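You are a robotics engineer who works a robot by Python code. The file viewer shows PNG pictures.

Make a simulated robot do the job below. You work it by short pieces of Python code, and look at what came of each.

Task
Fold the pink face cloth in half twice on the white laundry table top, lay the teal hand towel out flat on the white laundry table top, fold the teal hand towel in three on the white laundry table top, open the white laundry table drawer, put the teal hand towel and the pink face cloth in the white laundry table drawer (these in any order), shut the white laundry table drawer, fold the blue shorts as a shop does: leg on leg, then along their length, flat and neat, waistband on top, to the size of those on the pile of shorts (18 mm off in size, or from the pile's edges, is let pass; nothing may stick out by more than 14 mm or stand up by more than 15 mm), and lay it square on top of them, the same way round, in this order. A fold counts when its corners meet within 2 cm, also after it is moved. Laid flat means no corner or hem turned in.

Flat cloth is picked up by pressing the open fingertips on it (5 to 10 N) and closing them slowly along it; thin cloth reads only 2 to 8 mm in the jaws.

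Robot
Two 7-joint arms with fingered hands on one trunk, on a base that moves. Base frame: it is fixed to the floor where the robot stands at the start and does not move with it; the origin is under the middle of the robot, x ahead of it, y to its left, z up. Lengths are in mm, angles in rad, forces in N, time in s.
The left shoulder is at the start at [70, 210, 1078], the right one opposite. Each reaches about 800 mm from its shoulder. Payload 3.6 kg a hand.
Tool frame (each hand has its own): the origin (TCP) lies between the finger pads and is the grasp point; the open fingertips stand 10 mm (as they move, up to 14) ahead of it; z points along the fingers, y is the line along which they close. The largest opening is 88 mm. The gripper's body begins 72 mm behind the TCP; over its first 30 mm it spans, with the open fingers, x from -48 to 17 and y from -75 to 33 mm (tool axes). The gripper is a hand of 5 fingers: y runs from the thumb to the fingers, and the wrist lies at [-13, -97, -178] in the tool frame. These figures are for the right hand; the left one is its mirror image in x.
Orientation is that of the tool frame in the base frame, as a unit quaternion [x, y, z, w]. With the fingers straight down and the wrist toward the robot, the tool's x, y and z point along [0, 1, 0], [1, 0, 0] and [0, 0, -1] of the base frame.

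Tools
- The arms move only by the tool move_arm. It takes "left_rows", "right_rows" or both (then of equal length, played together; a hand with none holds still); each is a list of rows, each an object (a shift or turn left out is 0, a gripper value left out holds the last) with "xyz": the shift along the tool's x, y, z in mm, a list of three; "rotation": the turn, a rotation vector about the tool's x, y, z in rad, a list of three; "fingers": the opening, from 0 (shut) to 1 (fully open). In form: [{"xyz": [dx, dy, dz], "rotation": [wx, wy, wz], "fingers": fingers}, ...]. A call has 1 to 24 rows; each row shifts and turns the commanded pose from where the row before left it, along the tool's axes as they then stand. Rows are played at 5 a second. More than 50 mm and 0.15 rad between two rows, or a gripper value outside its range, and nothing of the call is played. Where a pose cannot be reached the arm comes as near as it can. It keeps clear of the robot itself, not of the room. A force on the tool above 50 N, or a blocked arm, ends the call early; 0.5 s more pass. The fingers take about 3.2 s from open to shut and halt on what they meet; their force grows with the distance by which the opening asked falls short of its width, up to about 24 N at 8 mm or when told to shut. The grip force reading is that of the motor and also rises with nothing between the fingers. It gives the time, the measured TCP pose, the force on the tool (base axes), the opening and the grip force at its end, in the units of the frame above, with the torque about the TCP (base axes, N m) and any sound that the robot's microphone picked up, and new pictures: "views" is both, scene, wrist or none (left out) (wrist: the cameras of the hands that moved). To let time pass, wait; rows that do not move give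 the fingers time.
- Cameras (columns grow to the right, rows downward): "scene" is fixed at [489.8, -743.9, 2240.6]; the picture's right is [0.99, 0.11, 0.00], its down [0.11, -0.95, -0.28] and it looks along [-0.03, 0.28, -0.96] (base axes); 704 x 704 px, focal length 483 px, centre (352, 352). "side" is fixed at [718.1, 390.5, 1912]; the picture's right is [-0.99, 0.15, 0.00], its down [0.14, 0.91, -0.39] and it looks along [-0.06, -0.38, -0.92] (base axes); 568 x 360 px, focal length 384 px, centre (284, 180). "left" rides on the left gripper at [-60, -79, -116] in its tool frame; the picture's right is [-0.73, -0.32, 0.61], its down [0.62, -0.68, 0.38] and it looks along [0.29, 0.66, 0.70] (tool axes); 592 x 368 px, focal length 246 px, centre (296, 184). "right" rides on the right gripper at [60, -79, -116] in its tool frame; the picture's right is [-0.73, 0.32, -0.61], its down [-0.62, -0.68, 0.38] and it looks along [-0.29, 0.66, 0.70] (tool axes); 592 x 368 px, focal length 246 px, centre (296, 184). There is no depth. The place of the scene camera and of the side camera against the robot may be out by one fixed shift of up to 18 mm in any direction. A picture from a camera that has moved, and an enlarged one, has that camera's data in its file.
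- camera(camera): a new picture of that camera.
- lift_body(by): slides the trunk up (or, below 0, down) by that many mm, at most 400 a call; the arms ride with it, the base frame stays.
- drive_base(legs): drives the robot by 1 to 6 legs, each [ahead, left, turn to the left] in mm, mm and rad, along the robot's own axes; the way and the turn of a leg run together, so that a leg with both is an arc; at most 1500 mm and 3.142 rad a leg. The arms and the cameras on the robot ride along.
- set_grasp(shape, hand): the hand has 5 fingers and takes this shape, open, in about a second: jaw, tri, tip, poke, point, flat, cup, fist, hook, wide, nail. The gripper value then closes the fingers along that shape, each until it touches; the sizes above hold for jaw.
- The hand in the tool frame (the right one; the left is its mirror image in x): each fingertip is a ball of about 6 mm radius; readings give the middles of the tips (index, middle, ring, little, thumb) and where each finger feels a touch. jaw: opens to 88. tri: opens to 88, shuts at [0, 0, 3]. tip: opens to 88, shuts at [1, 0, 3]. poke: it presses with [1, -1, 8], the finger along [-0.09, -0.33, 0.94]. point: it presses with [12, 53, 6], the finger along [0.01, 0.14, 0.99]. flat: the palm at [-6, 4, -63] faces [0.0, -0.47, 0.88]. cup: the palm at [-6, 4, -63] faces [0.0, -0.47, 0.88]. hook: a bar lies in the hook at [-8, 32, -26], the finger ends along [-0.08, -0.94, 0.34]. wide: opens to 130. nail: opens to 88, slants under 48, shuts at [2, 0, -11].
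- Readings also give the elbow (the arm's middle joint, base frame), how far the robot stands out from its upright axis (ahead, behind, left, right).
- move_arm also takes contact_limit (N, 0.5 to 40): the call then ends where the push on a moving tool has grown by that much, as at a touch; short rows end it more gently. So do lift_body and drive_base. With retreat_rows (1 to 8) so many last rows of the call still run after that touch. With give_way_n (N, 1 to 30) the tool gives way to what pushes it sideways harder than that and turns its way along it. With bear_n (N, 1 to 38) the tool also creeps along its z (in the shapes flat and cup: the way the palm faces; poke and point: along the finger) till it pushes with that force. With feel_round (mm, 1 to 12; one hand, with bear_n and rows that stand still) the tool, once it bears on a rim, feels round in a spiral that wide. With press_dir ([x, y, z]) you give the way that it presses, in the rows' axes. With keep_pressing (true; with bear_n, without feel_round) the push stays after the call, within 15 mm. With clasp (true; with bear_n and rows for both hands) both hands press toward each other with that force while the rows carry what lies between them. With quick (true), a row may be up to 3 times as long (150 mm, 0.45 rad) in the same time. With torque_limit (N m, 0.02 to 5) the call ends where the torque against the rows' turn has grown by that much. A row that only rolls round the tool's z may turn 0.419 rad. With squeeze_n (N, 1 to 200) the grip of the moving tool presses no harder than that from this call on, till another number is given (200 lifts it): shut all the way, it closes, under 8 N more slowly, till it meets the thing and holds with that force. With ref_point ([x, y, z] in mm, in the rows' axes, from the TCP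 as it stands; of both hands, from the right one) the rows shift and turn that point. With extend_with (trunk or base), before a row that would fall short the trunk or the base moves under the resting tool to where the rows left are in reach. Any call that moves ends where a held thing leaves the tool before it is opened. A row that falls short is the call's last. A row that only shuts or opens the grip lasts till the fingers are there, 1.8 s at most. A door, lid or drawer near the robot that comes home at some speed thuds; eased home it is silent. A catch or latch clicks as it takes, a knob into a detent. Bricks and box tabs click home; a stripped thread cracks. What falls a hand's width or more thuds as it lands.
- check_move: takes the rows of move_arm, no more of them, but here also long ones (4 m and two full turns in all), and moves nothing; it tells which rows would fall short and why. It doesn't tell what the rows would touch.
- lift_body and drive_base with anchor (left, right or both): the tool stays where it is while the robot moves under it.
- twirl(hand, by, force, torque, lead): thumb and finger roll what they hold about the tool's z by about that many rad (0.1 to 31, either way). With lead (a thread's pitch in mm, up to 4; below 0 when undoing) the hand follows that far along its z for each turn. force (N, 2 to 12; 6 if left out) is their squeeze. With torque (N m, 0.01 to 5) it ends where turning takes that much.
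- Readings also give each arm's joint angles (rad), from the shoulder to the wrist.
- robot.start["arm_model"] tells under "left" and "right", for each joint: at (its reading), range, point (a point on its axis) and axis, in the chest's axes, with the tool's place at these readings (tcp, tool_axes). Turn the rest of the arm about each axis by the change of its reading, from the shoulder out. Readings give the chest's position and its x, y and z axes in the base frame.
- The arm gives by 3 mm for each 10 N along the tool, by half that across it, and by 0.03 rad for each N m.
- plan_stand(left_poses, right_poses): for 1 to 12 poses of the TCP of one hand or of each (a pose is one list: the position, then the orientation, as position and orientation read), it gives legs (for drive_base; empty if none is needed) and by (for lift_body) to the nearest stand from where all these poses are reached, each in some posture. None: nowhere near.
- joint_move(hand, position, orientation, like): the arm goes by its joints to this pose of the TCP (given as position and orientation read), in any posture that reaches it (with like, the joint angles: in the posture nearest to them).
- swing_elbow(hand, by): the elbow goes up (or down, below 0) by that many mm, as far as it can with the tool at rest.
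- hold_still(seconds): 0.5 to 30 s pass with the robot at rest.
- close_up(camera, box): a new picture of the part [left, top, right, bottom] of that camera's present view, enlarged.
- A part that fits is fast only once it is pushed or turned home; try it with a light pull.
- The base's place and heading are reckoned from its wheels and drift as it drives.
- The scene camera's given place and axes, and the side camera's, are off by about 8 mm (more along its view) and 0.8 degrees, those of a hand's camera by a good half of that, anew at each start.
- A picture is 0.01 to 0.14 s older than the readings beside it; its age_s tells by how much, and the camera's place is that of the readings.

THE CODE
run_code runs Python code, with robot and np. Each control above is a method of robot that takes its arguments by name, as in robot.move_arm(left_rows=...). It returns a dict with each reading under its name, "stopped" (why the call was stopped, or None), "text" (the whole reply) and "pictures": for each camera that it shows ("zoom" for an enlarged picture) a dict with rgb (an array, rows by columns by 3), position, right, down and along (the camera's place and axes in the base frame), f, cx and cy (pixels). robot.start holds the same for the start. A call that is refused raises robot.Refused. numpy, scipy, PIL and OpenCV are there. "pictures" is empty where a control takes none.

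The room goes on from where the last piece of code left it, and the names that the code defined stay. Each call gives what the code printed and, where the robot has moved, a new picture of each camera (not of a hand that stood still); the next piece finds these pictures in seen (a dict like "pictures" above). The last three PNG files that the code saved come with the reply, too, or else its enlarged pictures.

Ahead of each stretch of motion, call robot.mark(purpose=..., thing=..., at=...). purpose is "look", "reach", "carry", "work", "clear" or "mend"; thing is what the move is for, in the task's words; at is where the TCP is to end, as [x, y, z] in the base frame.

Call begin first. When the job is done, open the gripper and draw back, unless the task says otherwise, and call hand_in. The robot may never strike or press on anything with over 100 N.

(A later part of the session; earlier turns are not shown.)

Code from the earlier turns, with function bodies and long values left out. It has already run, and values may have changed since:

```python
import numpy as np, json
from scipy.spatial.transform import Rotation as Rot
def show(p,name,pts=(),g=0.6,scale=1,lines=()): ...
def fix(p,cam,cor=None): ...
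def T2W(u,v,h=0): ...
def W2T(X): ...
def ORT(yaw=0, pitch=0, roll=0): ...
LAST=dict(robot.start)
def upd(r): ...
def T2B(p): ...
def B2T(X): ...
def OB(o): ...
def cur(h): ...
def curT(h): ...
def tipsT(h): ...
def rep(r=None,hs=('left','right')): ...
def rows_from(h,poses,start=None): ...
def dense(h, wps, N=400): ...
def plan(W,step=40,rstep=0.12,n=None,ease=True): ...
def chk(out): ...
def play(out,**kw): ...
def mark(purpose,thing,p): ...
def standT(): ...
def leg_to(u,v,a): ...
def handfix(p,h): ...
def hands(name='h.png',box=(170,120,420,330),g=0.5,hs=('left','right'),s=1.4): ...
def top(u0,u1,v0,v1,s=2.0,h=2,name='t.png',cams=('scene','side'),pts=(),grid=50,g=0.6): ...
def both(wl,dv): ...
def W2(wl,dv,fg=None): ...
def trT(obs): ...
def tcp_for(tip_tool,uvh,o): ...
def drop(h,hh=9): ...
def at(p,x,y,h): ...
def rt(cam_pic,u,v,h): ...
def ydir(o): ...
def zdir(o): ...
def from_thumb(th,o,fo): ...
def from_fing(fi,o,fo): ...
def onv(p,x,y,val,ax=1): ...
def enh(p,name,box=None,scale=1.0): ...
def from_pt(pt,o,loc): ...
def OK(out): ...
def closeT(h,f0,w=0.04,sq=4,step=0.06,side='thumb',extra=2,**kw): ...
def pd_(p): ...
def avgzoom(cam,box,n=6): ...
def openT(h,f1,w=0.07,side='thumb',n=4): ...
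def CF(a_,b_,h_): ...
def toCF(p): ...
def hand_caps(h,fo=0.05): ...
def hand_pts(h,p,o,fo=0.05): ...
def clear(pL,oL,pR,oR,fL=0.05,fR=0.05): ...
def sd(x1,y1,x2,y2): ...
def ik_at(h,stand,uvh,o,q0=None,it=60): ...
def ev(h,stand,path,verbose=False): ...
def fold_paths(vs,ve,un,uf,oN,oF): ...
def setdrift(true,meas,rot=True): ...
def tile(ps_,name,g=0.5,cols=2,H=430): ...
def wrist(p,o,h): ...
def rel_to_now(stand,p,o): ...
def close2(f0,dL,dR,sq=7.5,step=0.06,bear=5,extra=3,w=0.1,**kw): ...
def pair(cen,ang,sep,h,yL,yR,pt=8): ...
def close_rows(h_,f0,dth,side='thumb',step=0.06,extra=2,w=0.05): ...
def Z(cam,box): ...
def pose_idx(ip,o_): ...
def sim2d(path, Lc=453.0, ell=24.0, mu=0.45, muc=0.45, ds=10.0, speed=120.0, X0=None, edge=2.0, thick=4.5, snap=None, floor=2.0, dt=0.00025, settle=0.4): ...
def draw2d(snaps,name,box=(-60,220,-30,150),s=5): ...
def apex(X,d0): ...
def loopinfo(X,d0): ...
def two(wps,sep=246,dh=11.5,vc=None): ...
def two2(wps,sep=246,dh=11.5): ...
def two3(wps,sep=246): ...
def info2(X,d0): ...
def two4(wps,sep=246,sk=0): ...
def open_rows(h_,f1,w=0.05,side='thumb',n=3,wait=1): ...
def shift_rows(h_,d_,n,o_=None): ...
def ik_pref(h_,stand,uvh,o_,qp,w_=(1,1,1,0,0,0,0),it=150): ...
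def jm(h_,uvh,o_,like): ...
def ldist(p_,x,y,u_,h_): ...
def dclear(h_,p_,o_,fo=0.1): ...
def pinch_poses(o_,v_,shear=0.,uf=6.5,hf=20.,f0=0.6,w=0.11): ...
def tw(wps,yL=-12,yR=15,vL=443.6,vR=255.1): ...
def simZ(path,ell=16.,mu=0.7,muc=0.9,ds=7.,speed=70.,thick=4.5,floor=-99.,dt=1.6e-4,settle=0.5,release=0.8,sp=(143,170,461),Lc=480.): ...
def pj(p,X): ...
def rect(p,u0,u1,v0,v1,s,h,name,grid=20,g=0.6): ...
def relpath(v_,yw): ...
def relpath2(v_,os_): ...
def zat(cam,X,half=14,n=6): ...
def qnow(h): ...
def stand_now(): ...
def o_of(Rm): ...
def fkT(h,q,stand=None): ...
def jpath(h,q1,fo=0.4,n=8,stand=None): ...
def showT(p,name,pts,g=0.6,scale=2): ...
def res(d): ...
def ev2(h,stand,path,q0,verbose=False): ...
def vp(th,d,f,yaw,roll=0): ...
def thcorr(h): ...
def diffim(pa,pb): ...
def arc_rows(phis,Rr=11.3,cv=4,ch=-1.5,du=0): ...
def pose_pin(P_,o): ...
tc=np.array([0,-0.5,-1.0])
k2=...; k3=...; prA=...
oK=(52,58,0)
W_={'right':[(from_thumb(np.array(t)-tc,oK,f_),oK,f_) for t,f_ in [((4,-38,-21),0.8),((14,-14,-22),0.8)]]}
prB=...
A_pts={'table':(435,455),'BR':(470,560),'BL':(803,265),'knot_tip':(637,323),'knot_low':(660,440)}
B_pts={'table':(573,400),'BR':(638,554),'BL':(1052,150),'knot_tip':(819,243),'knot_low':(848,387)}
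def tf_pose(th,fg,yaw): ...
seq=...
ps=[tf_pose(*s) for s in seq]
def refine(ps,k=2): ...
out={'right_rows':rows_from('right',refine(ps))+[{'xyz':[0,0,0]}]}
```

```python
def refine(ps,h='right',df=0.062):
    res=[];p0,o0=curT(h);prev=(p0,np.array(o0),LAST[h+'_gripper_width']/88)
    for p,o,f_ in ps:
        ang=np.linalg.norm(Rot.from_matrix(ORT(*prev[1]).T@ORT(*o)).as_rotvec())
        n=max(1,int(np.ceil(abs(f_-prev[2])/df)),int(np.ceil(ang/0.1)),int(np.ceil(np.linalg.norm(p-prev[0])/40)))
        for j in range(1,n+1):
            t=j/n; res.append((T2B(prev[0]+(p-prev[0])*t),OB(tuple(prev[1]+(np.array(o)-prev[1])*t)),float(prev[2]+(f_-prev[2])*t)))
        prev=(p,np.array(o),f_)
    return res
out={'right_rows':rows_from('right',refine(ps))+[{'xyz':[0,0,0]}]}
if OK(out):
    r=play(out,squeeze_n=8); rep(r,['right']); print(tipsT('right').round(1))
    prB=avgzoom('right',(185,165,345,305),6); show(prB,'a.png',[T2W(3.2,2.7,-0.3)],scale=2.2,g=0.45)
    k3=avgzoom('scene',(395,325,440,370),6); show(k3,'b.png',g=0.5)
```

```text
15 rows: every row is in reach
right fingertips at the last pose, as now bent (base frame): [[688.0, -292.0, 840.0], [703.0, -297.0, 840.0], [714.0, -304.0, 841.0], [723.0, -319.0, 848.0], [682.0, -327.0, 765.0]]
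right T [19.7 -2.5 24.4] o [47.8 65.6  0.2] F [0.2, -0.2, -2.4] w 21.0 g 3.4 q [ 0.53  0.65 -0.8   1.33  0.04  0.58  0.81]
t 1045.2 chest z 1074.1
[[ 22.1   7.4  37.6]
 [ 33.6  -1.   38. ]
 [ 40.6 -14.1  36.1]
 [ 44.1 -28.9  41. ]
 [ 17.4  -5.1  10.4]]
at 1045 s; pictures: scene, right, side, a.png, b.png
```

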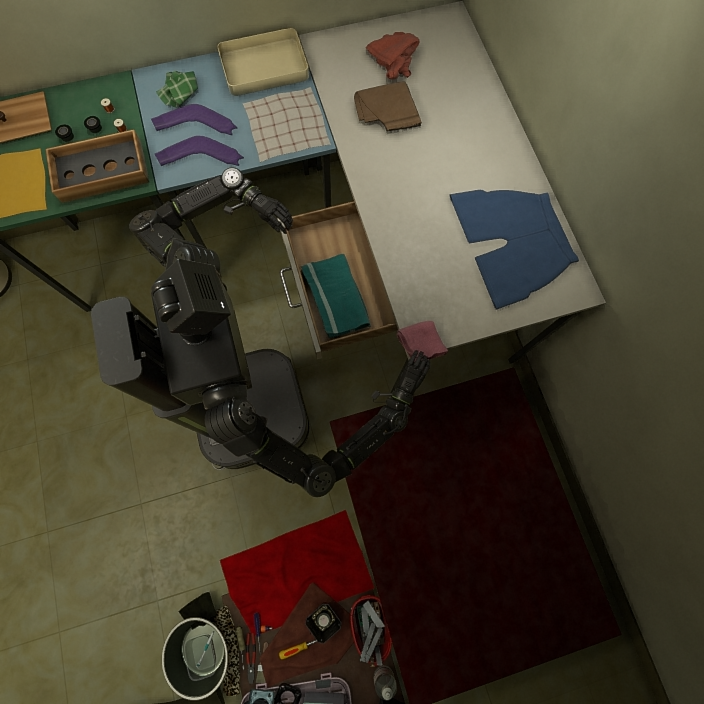

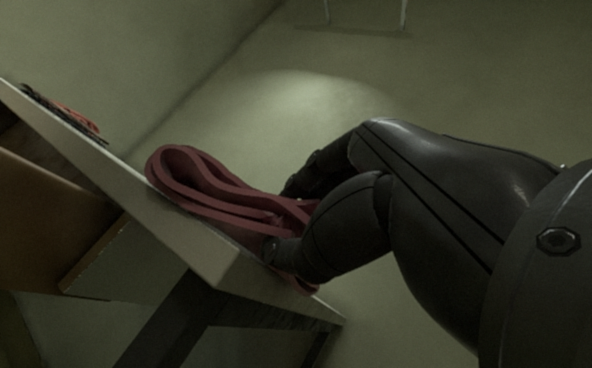

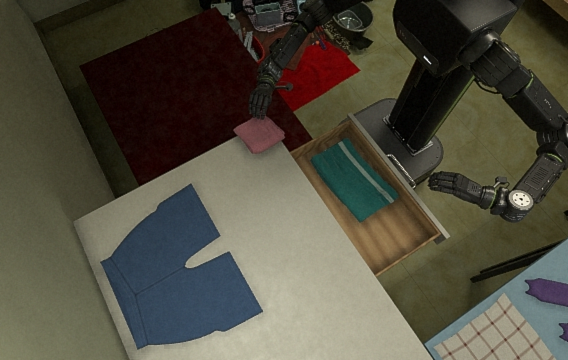

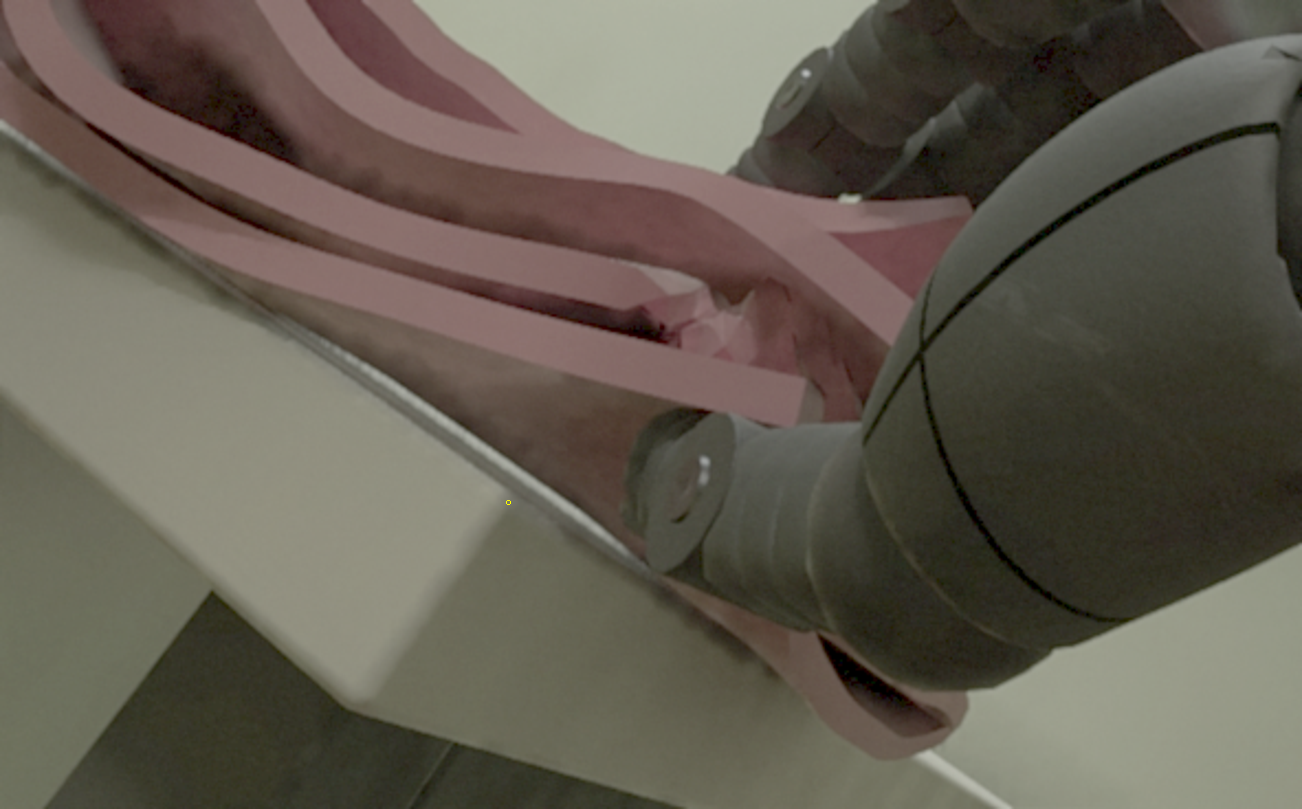

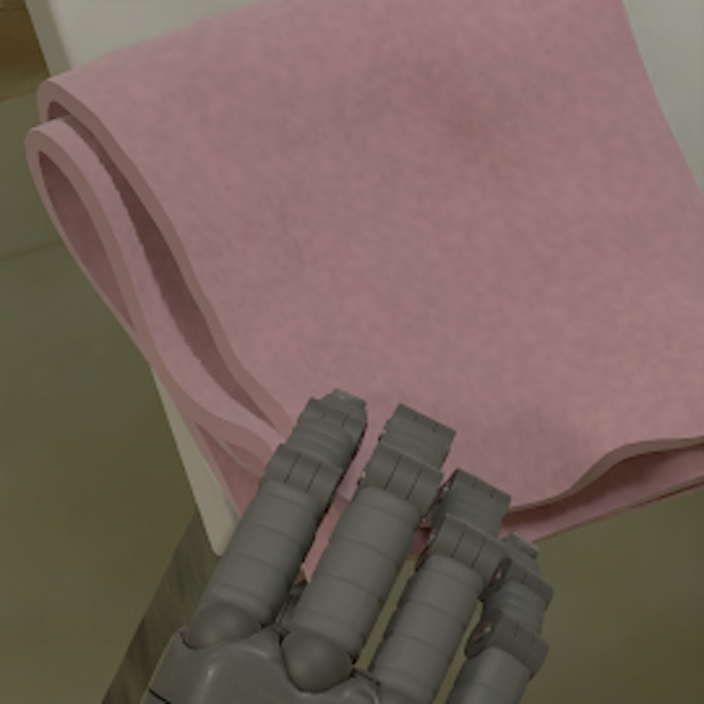

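```python
for hh in (17,19,21): print(at(prB,808/2.2,402/2.2,hh).round(1))
r=play({'right_rows':[{'xyz':[0,0,0],'fingers':0.17},{'xyz':[0,0,0],'fingers':0.1},{'xyz':[0,0,0],'fingers':0.0},{'xyz':[0,0,0]}]},squeeze_n=5.5); rep(r,['right'])
mark('carry','pink face cloth',(-190,480,-60))
p0,o0=curT('right')
out=plan({'right':[(p0+[5,6,30],(48,60,0),None)]},step=12)
if OK(out):
    r=play(out); rep(r,['right']); print(tipsT('right').round(1))
    prB=avgzoom('right',(150,150,350,340),6); show(prB,'a.png',[],scale=2.2,g=0.45)
```

```text
[-21.3 -27.1  17. ]
[ -7.8 -21.1  19. ]
[  5.6 -15.2  21. ]
right T [19.6 -2.5 24.3] o [47.8 65.6  0.2] F [0.3, -0.6, -2.2] w 20.4 g 5.4 q [ 0.53  0.65 -0.8   1.33  0.04  0.58  0.81]
t 1046.2 chest z 1074.1
5 rows: every row is in reach
right fingertips at the last pose, as now bent (base frame): [[688.0, -293.0, 846.0], [701.0, -298.0, 846.0], [712.0, -307.0, 844.0], [722.0, -319.0, 850.0], [687.0, -310.0, 820.0]]
right T [24.6  3.5 53.3] o [48.3 60.1 -0.1] F [0.2, -0.3, -2.0] w 20.4 g 5.6 q [ 0.64  0.74 -0.9   1.46  0.01  0.4   0.93]
t 1047.6 chest z 1074.1
[[ 27.7  14.3  65.6]
 [ 37.9   5.8  66.1]
 [ 45.   -7.5  63.6]
 [ 50.1 -22.2  70.1]
 [ 21.2  -1.8  39.7]]
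at 1048 s; pictures: scene, right, side, a.png
```

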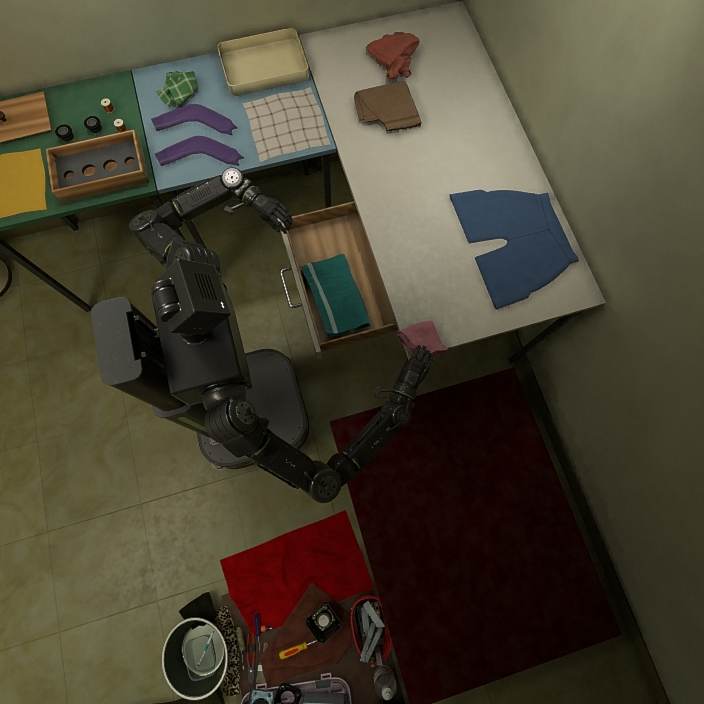

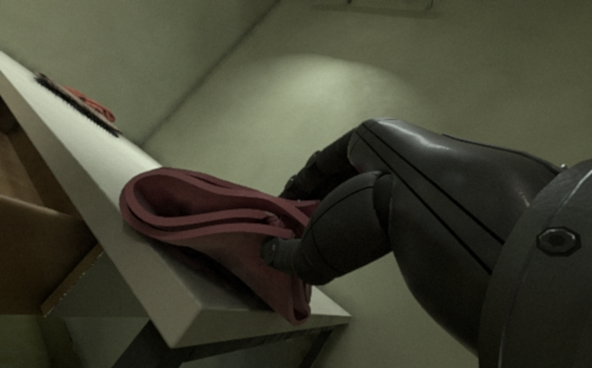

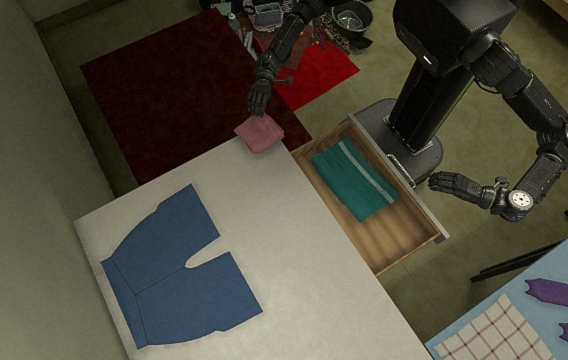

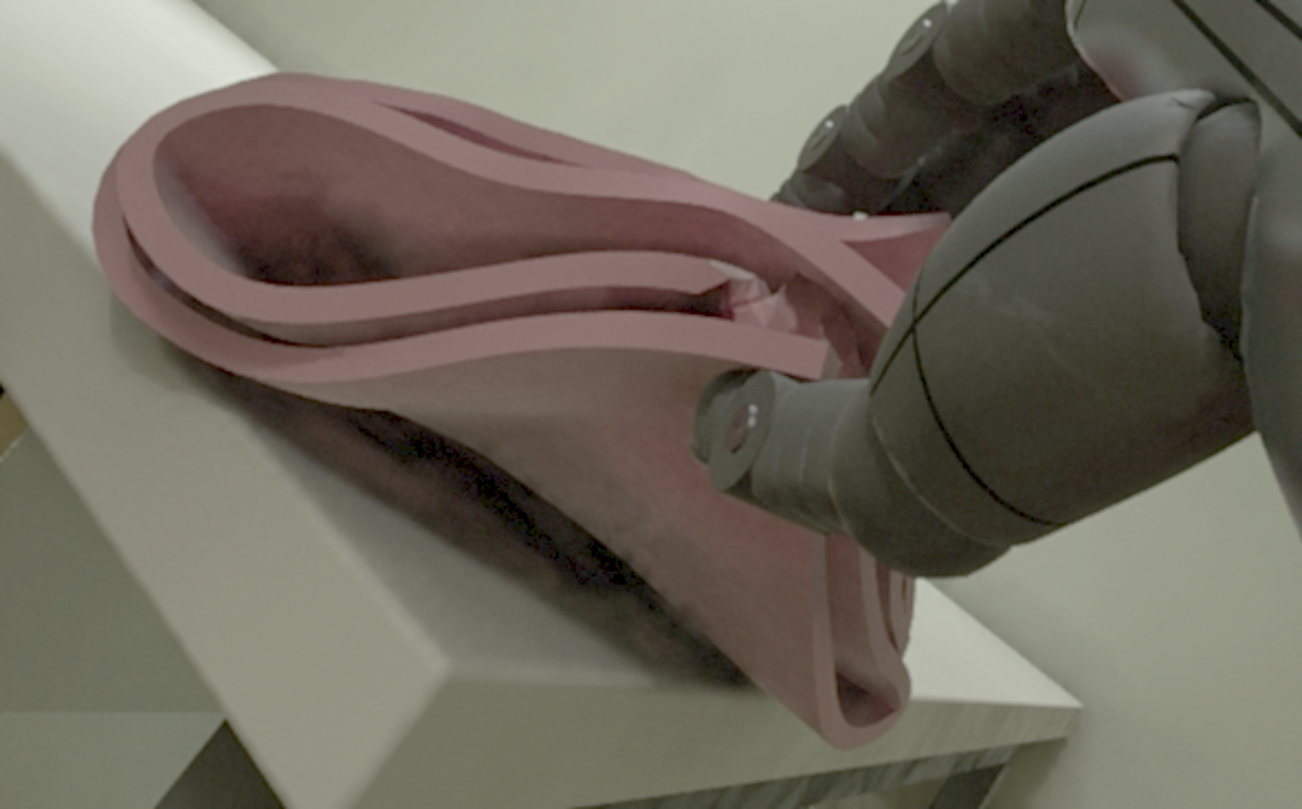

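```python
W_={'right':[((38,22,110),(46,56,0),None),((45,45,170),(43,52,0),None),((35,70,215),(40,50,0),None)]}
out=plan(W_,step=28)
if OK(out):
    r=play(out); rep(r,['right']); print(tipsT('right').round(1))
    k3=zat('scene',(50,80,130),half=45,n=4); k2=zat('side',(50,80,130),half=45,n=4); tile([k3,k2],'b.png',H=700)
```

```text
9 rows: every row is in reach
right fingertips at the last pose, as now bent (base frame): [[674.0, -226.0, 1006.0], [687.0, -232.0, 1006.0], [696.0, -244.0, 1004.0], [705.0, -255.0, 1012.0], [669.0, -247.0, 983.0]]
right T [ 34.9  70.6 215.6] o [40.2 50.  -0.3] F [0.5, -1.5, -2.3] w 20.4 g 5.2 q [ 1.33  0.82 -1.37  1.83  0.22 -0.3   1.19]
t 1050.0 chest z 1074.1
[[ 41.1  82.2 225.9]
 [ 50.   72.4 226.4]
 [ 54.8  58.  224.8]
 [ 58.7  43.6 232.6]
 [ 29.   64.4 203.3]]
at 1051 s; pictures: scene, right, side, b.png
```

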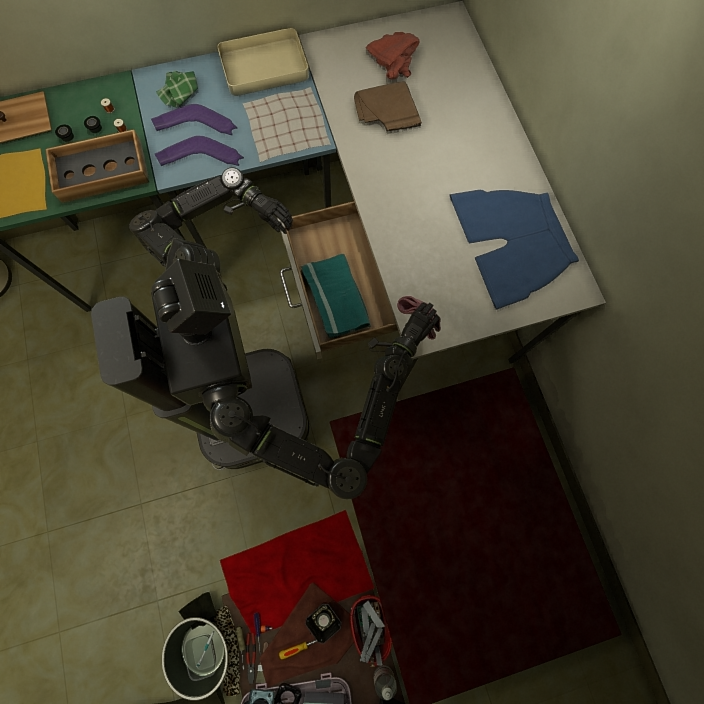

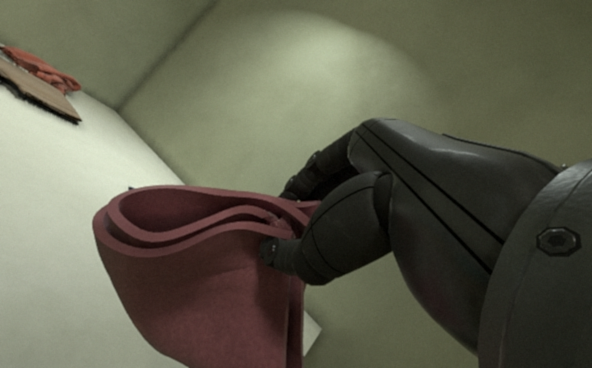

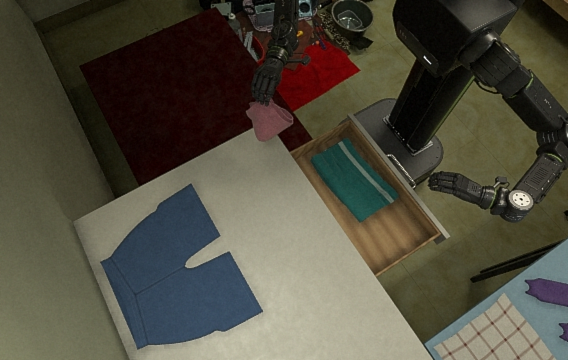

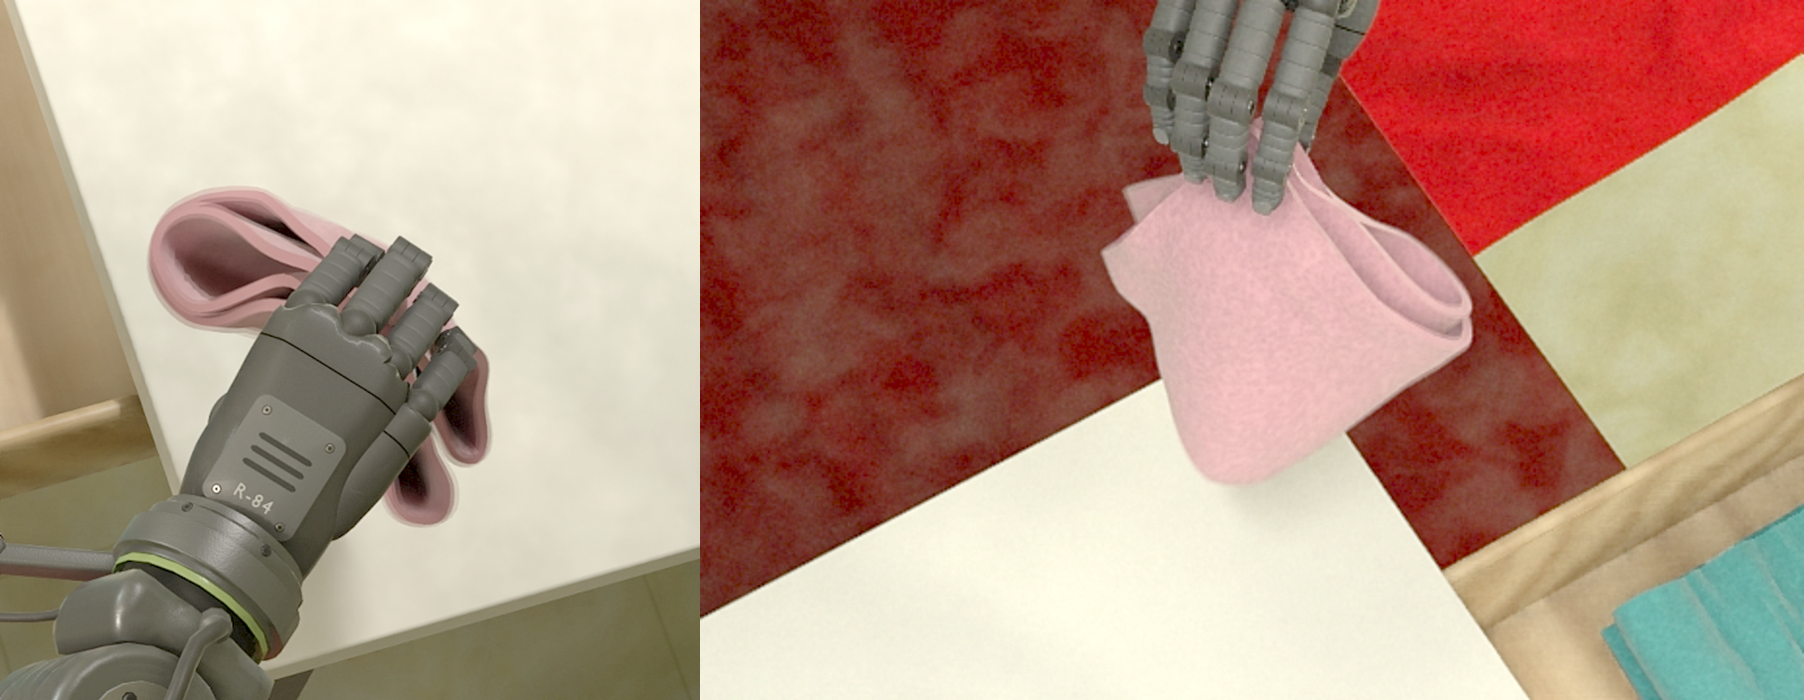

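```python
k3=zat('scene',(50,80,130),half=45,n=1); k2=zat('side',(50,80,130),half=45,n=1); tile([k3,k2],'b.png',H=700)
sc=fix(robot.camera(camera='scene')['pictures']['scene'],'scene')
for nm,px in [('blue front-left',(158,193)),('blue front-right',(334,150)),('green front',(0,232)),('box near r',(148,183)),('box near l',(57,205)),('box far r',(133,131))]:
    print(nm,at(sc,*px,0).round(),at(sc,*px,-50).round(),at(sc,*px,70).round())
p_,Rm,P_=fkT('left',LAST['left_joint angles']); print(P_.round(),p_.round())
```

```text
blue front-left [-645.  807.    0.] [-656.  846.  -50.] [-629.  752.   70.]
blue front-right [-12. 811.   0.] [ -2. 850. -50.] [-27. 756.  70.]
green front [-1175.   802.     0.] [-1204.   840.   -50.] [-1133.   748.    70.]
box near r [-670.  856.    0.] [-683.  896.  -50.] [-653.  799.   70.]
box near l [-981.  854.    0.] [-1004.   894.   -50.] [-949.  797.   70.]
box far r [-684. 1084.    0.] [-697. 1133.  -50.] [-666. 1017.   70.]
[[-523.  263.  294.]
 [-523.  330.  294.]
 [-571.  396.  251.]
 [-658.  565.  147.]
 [-572.  611.  142.]
 [-380.  655.  162.]
 [-349.  610.  154.]] [-279.  488.  105.]
at 1051 s; pictures: b.png
```

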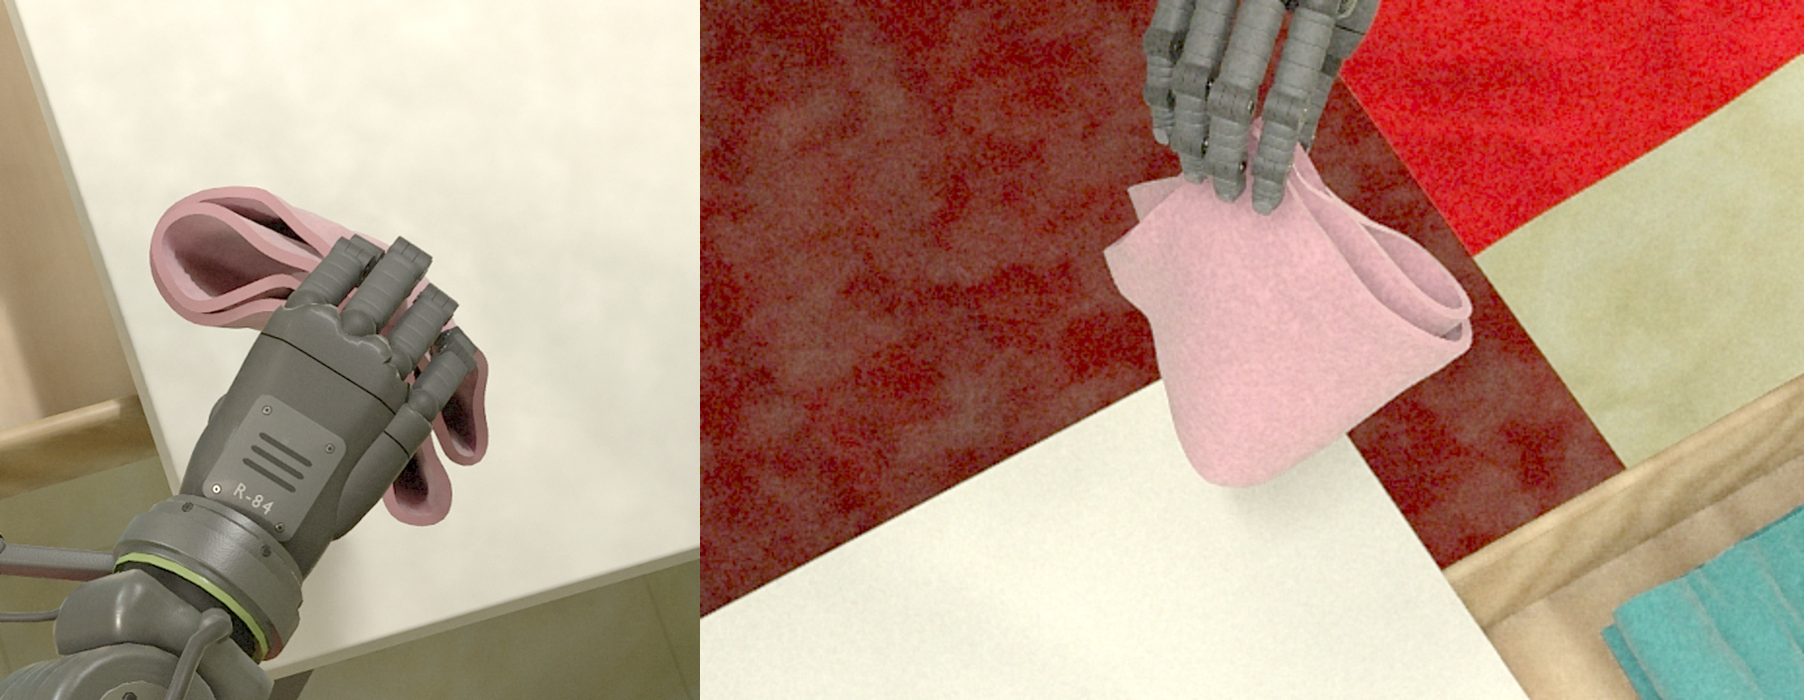

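```python
a_=704/700; b_=360/700
print('left end',trT([(k3,152*a_,255*a_),(k2,770*b_,330*b_)]))
print('right low',trT([(k3,420*a_,524*a_),(k2,430*b_,188*b_)]))
print('right up',trT([(k3,467*a_,463*a_),(k2,404*b_,252*b_)]))
for hh in (50,60,70,80): print(at(k2,530*b_,485*b_,hh).round())
```

```text
left end (array([-14.9, 129.7, 155.9]), [0.9, 0.9])
right low (array([ 54.6,   3.1, 142.7]), [4.0, 4.0])
right up (array([ 78.2,  21.7, 141.6]), [2.6, 2.6])
[69. 87. 50.]
[72. 92. 60.]
[74. 97. 70.]
[ 76. 102.  80.]
at 1051 s; pictures: none, as the robot has not moved
```

```python
lg=leg_to(-600,338,0); print(lg)
r=upd(robot.drive_base(legs=[lg])); print(r['stopped'],standT()); rep(r,['right'])
wpP=[((-25,420,200),(36,50,0)),((-72,535,150),(33,50,0)),((-76,543,85),(33,50,0)),((-91,533,55),(33,49,0)),((-128,511,15),(33,45,0)),((-162,491,-27),(33,36,0)),((-188,476,-52),(33,26,0))]
for p,o in wpP: print(p,dclear('right',np.array(p),o,0.22))
ev2('right',stand_now(),wpP,LAST['right_joint angles'],True)
out=plan({'right':[(p,o,None) for p,o in wpP]},step=35); OK(out)
```

```text
[-9.4, 217.0, 0.0003]
None [-595.824  341.976   -0.003]
right T [ 25.9 289.5 215.6] o [40.  49.9 -0.2] F [0.6, -0.3, -1.2] w 20.4 g 5.8 q [ 1.33  0.82 -1.37  1.82  0.22 -0.3   1.19]
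t 1053.4 chest z 1074.1
(-25, 420, 200) {'front': 229, 'right': 264, 'left': 279, 'floor': 276, 'table': 178}
(-72, 535, 150) {'front': 173, 'right': 304, 'left': 174, 'floor': 226, 'table': 148}
(-76, 543, 85) {'front': 108, 'right': 274, 'left': 113, 'floor': 161, 'table': 101}
(-91, 533, 55) {'front': 81, 'right': 253, 'left': 96, 'floor': 131, 'table': 89}
(-128, 511, 15) {'front': 51, 'right': 228, 'left': 90, 'floor': 92, 'table': 103}
(-162, 491, -27) {'front': 25, 'right': 217, 'left': 93, 'floor': 52, 'table': 130}
(-188, 476, -52) {'front': 1, 'right': 219, 'left': 102, 'floor': 29, 'table': 144}
r [-25 420 200] (36, 50, 0) err 0 0.00 mg 0.59 body 236 [ 1.07  0.43 -1.17  1.92  0.02 -0.78  1.08] el [ 327. -315. -129.]
r [-72 535 150] (33, 50, 0) err 0 0.00 mg 0.44 body 174 [ 0.84  0.04 -1.19  1.76 -0.34 -0.94  1.05] el [ 305. -196. -195.]
r [-76 543  85] (33, 50, 0) err 0 0.00 mg 0.42 body 153 [ 0.71  0.02 -1.21  1.65 -0.53 -0.82  1.13] el [ 275. -191. -227.]
r [-91 533  55] (33, 49, 0) err 0 0.00 mg 0.45 body 143 [ 0.61  0.05 -1.2   1.67 -0.59 -0.78  1.13] el [ 252. -199. -246.]
r [-128  511   15] (33, 45, 0) err 0 0.00 mg 0.51 body 130 [ 0.45  0.11 -1.18  1.77 -0.61 -0.79  1.04] el [ 211. -217. -272.]
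r [-162  491  -27] (33, 36, 0) err 0 0.00 mg 0.54 body 120 [ 0.32  0.14 -1.14  1.85 -0.49 -0.85  0.87] el [ 178. -226. -287.]
r [-188  476  -52] (33, 26, 0) err 0 0.00 mg 0.44 body 111 [ 0.24  0.12 -1.08  1.9  -0.34 -0.97  0.68] el [ 155. -223. -295.]
20 rows: every row is in reach
right fingertips at the last pose, as now bent (base frame): [[315.0, 64.0, 732.0], [327.0, 56.0, 732.0], [335.0, 43.0, 733.0], [344.0, 34.0, 743.0], [303.0, 37.0, 719.0]]
at 1054 s; pictures: scene, right, left, side
```

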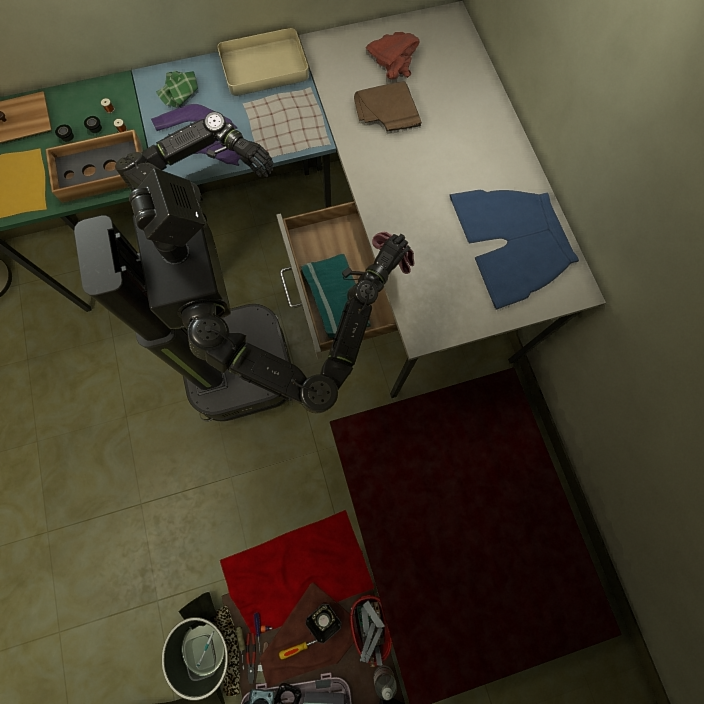

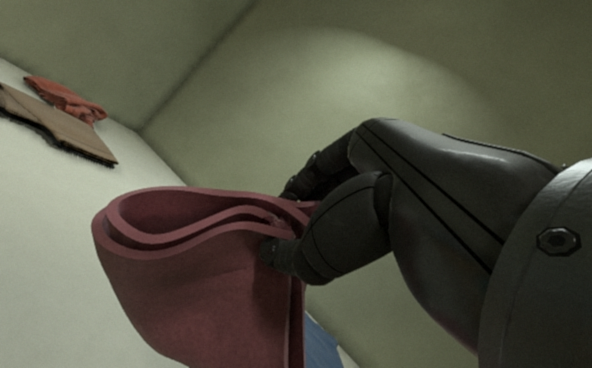

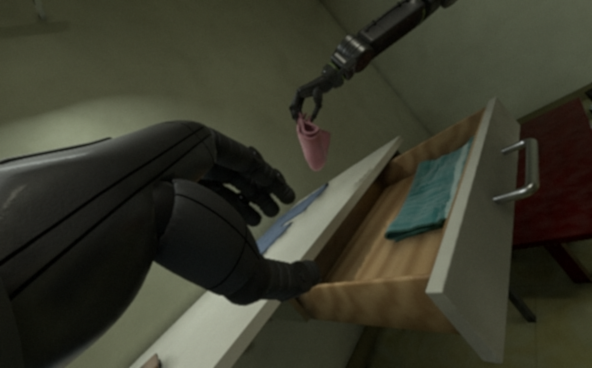

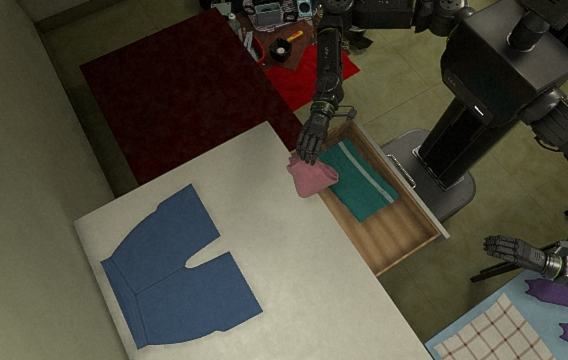

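```python
for p,fo in [((-180,478,-45),0.22),((-185,478,-48),0.22)]:
    for o in [(33,30,0),(33,25,0),(33,25,10),(33,25,-10),(33,20,0),(25,25,0),(25,25,-10),(33,30,-10),(33,30,-15)]:
        print(p,o,dclear('right',np.array(p),o,fo)['front'],end=' | ')
    print()
for th_ in [(-205,462,-52),(-212,455,-50),(-200,452,-55)]:
    for o in [(33,20,0),(33,15,0),(33,15,-10),(33,10,-10),(45,15,-10),(33,20,-10)]:
        p=from_thumb(th_,o,0.45); print(th_,o,dclear('right',p,o,0.45)['front'],end=' | ')
    print()
```

```text
(-180, 478, -45) (33, 30, 0) 7 | (-180, 478, -45) (33, 25, 0) 12 | (-180, 478, -45) (33, 25, 10) 16 | (-180, 478, -45) (33, 25, -10) 8 | (-180, 478, -45) (33, 20, 0) 17 | (-180, 478, -45) (25, 25, 0) 9 | (-180, 478, -45) (25, 25, -10) 6 | (-180, 478, -45) (33, 30, -10) 3 | (-180, 478, -45) (33, 30, -15) 1 | 
(-185, 478, -48) (33, 30, 0) 1 | (-185, 478, -48) (33, 25, 0) 6 | (-185, 478, -48) (33, 25, 10) 11 | (-185, 478, -48) (33, 25, -10) 2 | (-185, 478, -48) (33, 20, 0) 11 | (-185, 478, -48) (25, 25, 0) 4 | (-185, 478, -48) (25, 25, -10) 0 | (-185, 478, -48) (33, 30, -10) -2 | (-185, 478, -48) (33, 30, -15) -5 | 
(-205, 462, -52) (33, 20, 0) 11 | (-205, 462, -52) (33, 15, 0) 14 | (-205, 462, -52) (33, 15, -10) 11 | (-205, 462, -52) (33, 10, -10) 14 | (-205, 462, -52) (45, 15, -10) 12 | (-205, 462, -52) (33, 20, -10) 8 | 
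(-212, 455, -50) (33, 20, 0) 6 | (-212, 455, -50) (33, 15, 0) 9 | (-212, 455, -50) (33, 15, -10) 6 | (-212, 455, -50) (33, 10, -10) 9 | (-212, 455, -50) (45, 15, -10) 7 | (-212, 455, -50) (33, 20, -10) 3 | 
(-200, 452, -55) (33, 20, 0) 14 | (-200, 452, -55) (33, 15, 0) 18 | (-200, 452, -55) (33, 15, -10) 14 | (-200, 452, -55) (33, 10, -10) 17 | (-200, 452, -55) (45, 15, -10) 15 | (-200, 452, -55) (33, 20, -10) 10 |
at 1054 s; pictures: none, as the robot has not moved
```

```python
out=plan({'right':[(p,o,None) for p,o in [((-30,410,205),(36,50,0)),((-72,520,165),(33,50,0)),((-74,538,90),(33,50,0))]]},step=35)
if OK(out):
    r=play(out); rep(r,['right']); tp=tipsT('right')
    k3=zat('scene',(-70,540,0),half=42,n=2); k2=zat('side',(-70,540,0),half=42,n=2); pl=zat('left',(-70,540,-10),half=90,n=3); tile([k3,k2,pl],'b.png',H=560)
    s1=zat('scene',tp[1],half=14,n=3); s2=zat('side',tp[1],half=14,n=3)
    showT(s1,'a.png',[tuple(x) for x in tp],scale=0.8); showT(s2,'c.png',[tuple(x) for x in tp],scale=1.3)
```

```text
13 rows: every row is in reach
right fingertips at the last pose, as now bent (base frame): [[394.0, 162.0, 880.0], [406.0, 154.0, 880.0], [415.0, 142.0, 878.0], [422.0, 129.0, 886.0], [387.0, 142.0, 857.0]]
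right T [-73.5 536.9  90. ] o [33.3 49.7 -0. ] F [0.6, -0.6, -1.0] w 20.4 g 5.1 q [ 0.96  0.11 -1.46  1.69 -0.46 -0.94  1.41]
t 1059.2 chest z 1073.9
at 1060 s; pictures: scene, right, side, b.png, a.png, c.png
```

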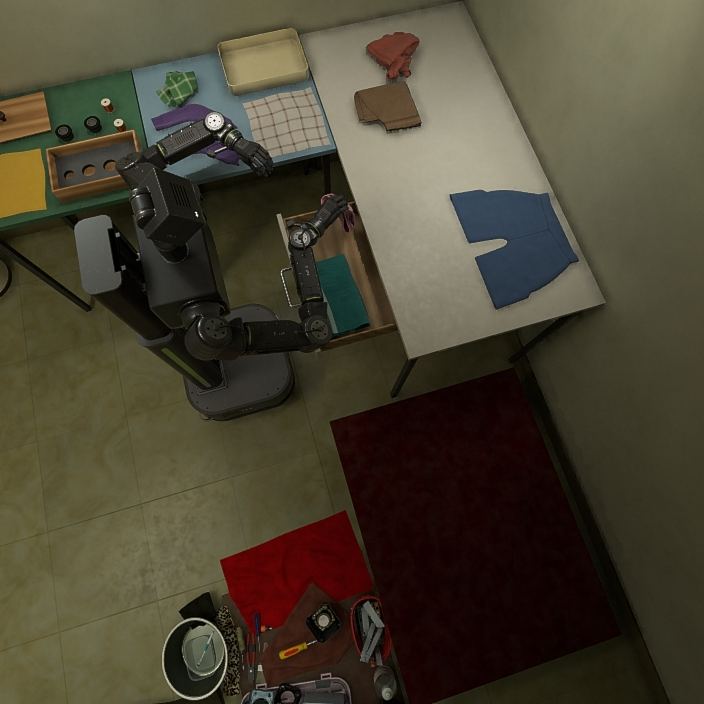

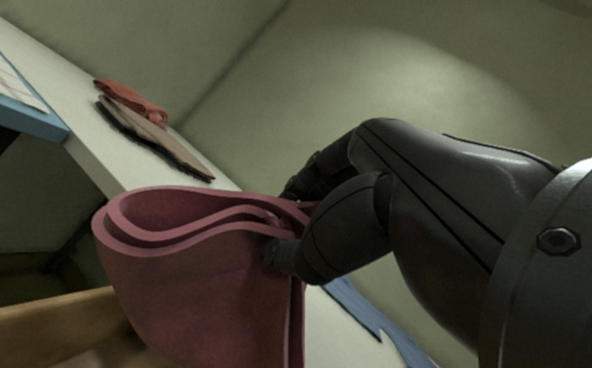

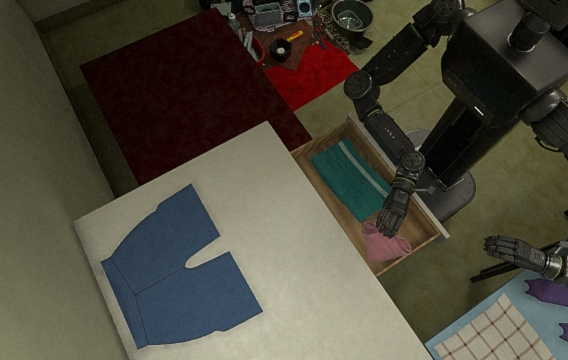

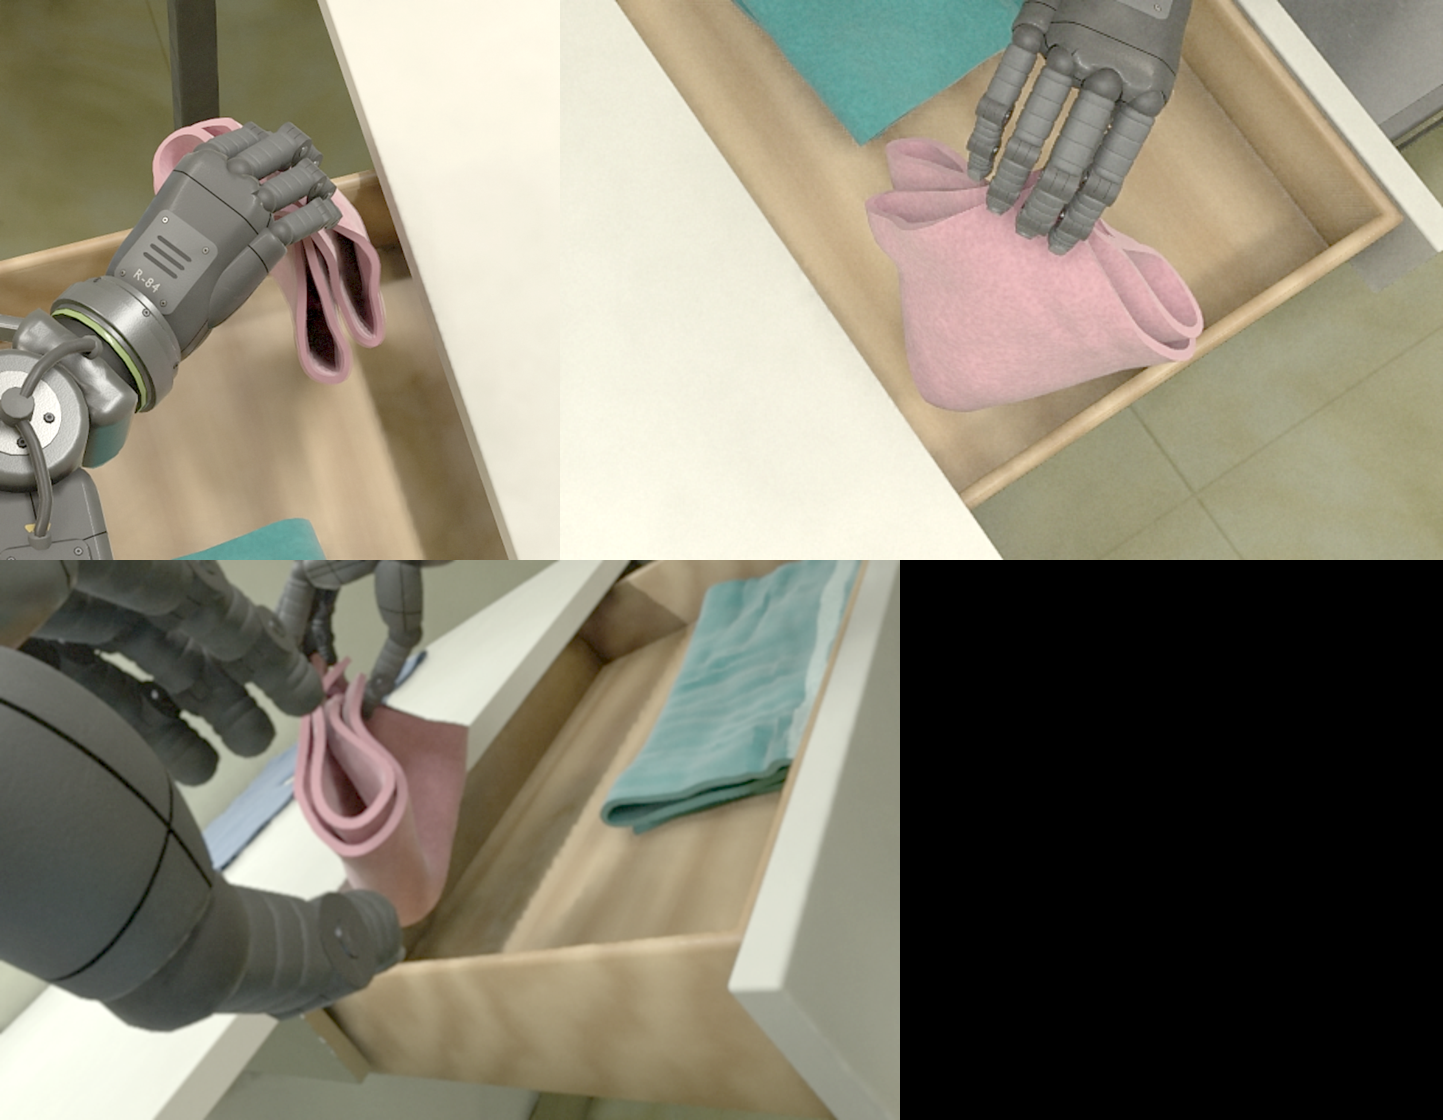

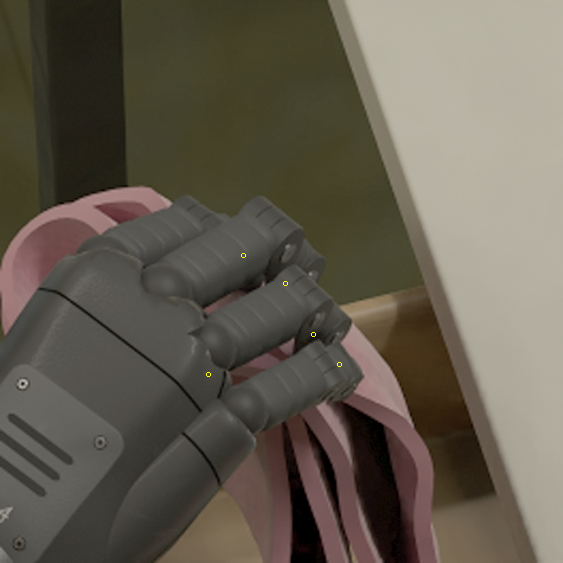

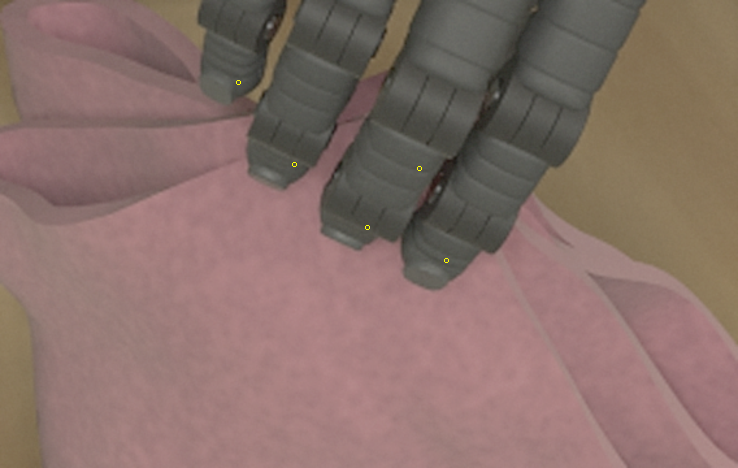

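```python
wpP=[((-87,531,60),(33,49,0)),((-122,513,20),(33,45,1)),((-156,493,-21),(33,36,3)),((-178,479,-43),(33,27,5))]
out=plan({'right':[(p,o,None) for p,o in wpP]},step=24)
if OK(out):
    r=play(out); rep(r,['right']); tp=tipsT('right')
    k3=zat('scene',(-130,520,-70),half=38,n=2); k2=zat('side',(-130,520,-70),half=38,n=2); pr=avgzoom('right',(120,110,380,340),4); tile([k3,k2,pr],'b.png',H=560)
```

```text
10 rows: every row is in reach
right fingertips at the last pose, as now bent (base frame): [[322.0, 72.0, 741.0], [334.0, 65.0, 740.0], [343.0, 52.0, 740.0], [353.0, 42.0, 748.0], [311.0, 46.0, 728.0]]
right T [-177.9  479.9  -43.4] o [32.8 27.2  4.9] F [0.4, -0.2, -0.1] w 20.1 g 5.2 q [ 0.81  0.28 -1.6   1.9  -0.24 -1.04  1.35]
t 1063.3 chest z 1074.8
at 1063 s; pictures: scene, right, side, b.png
```

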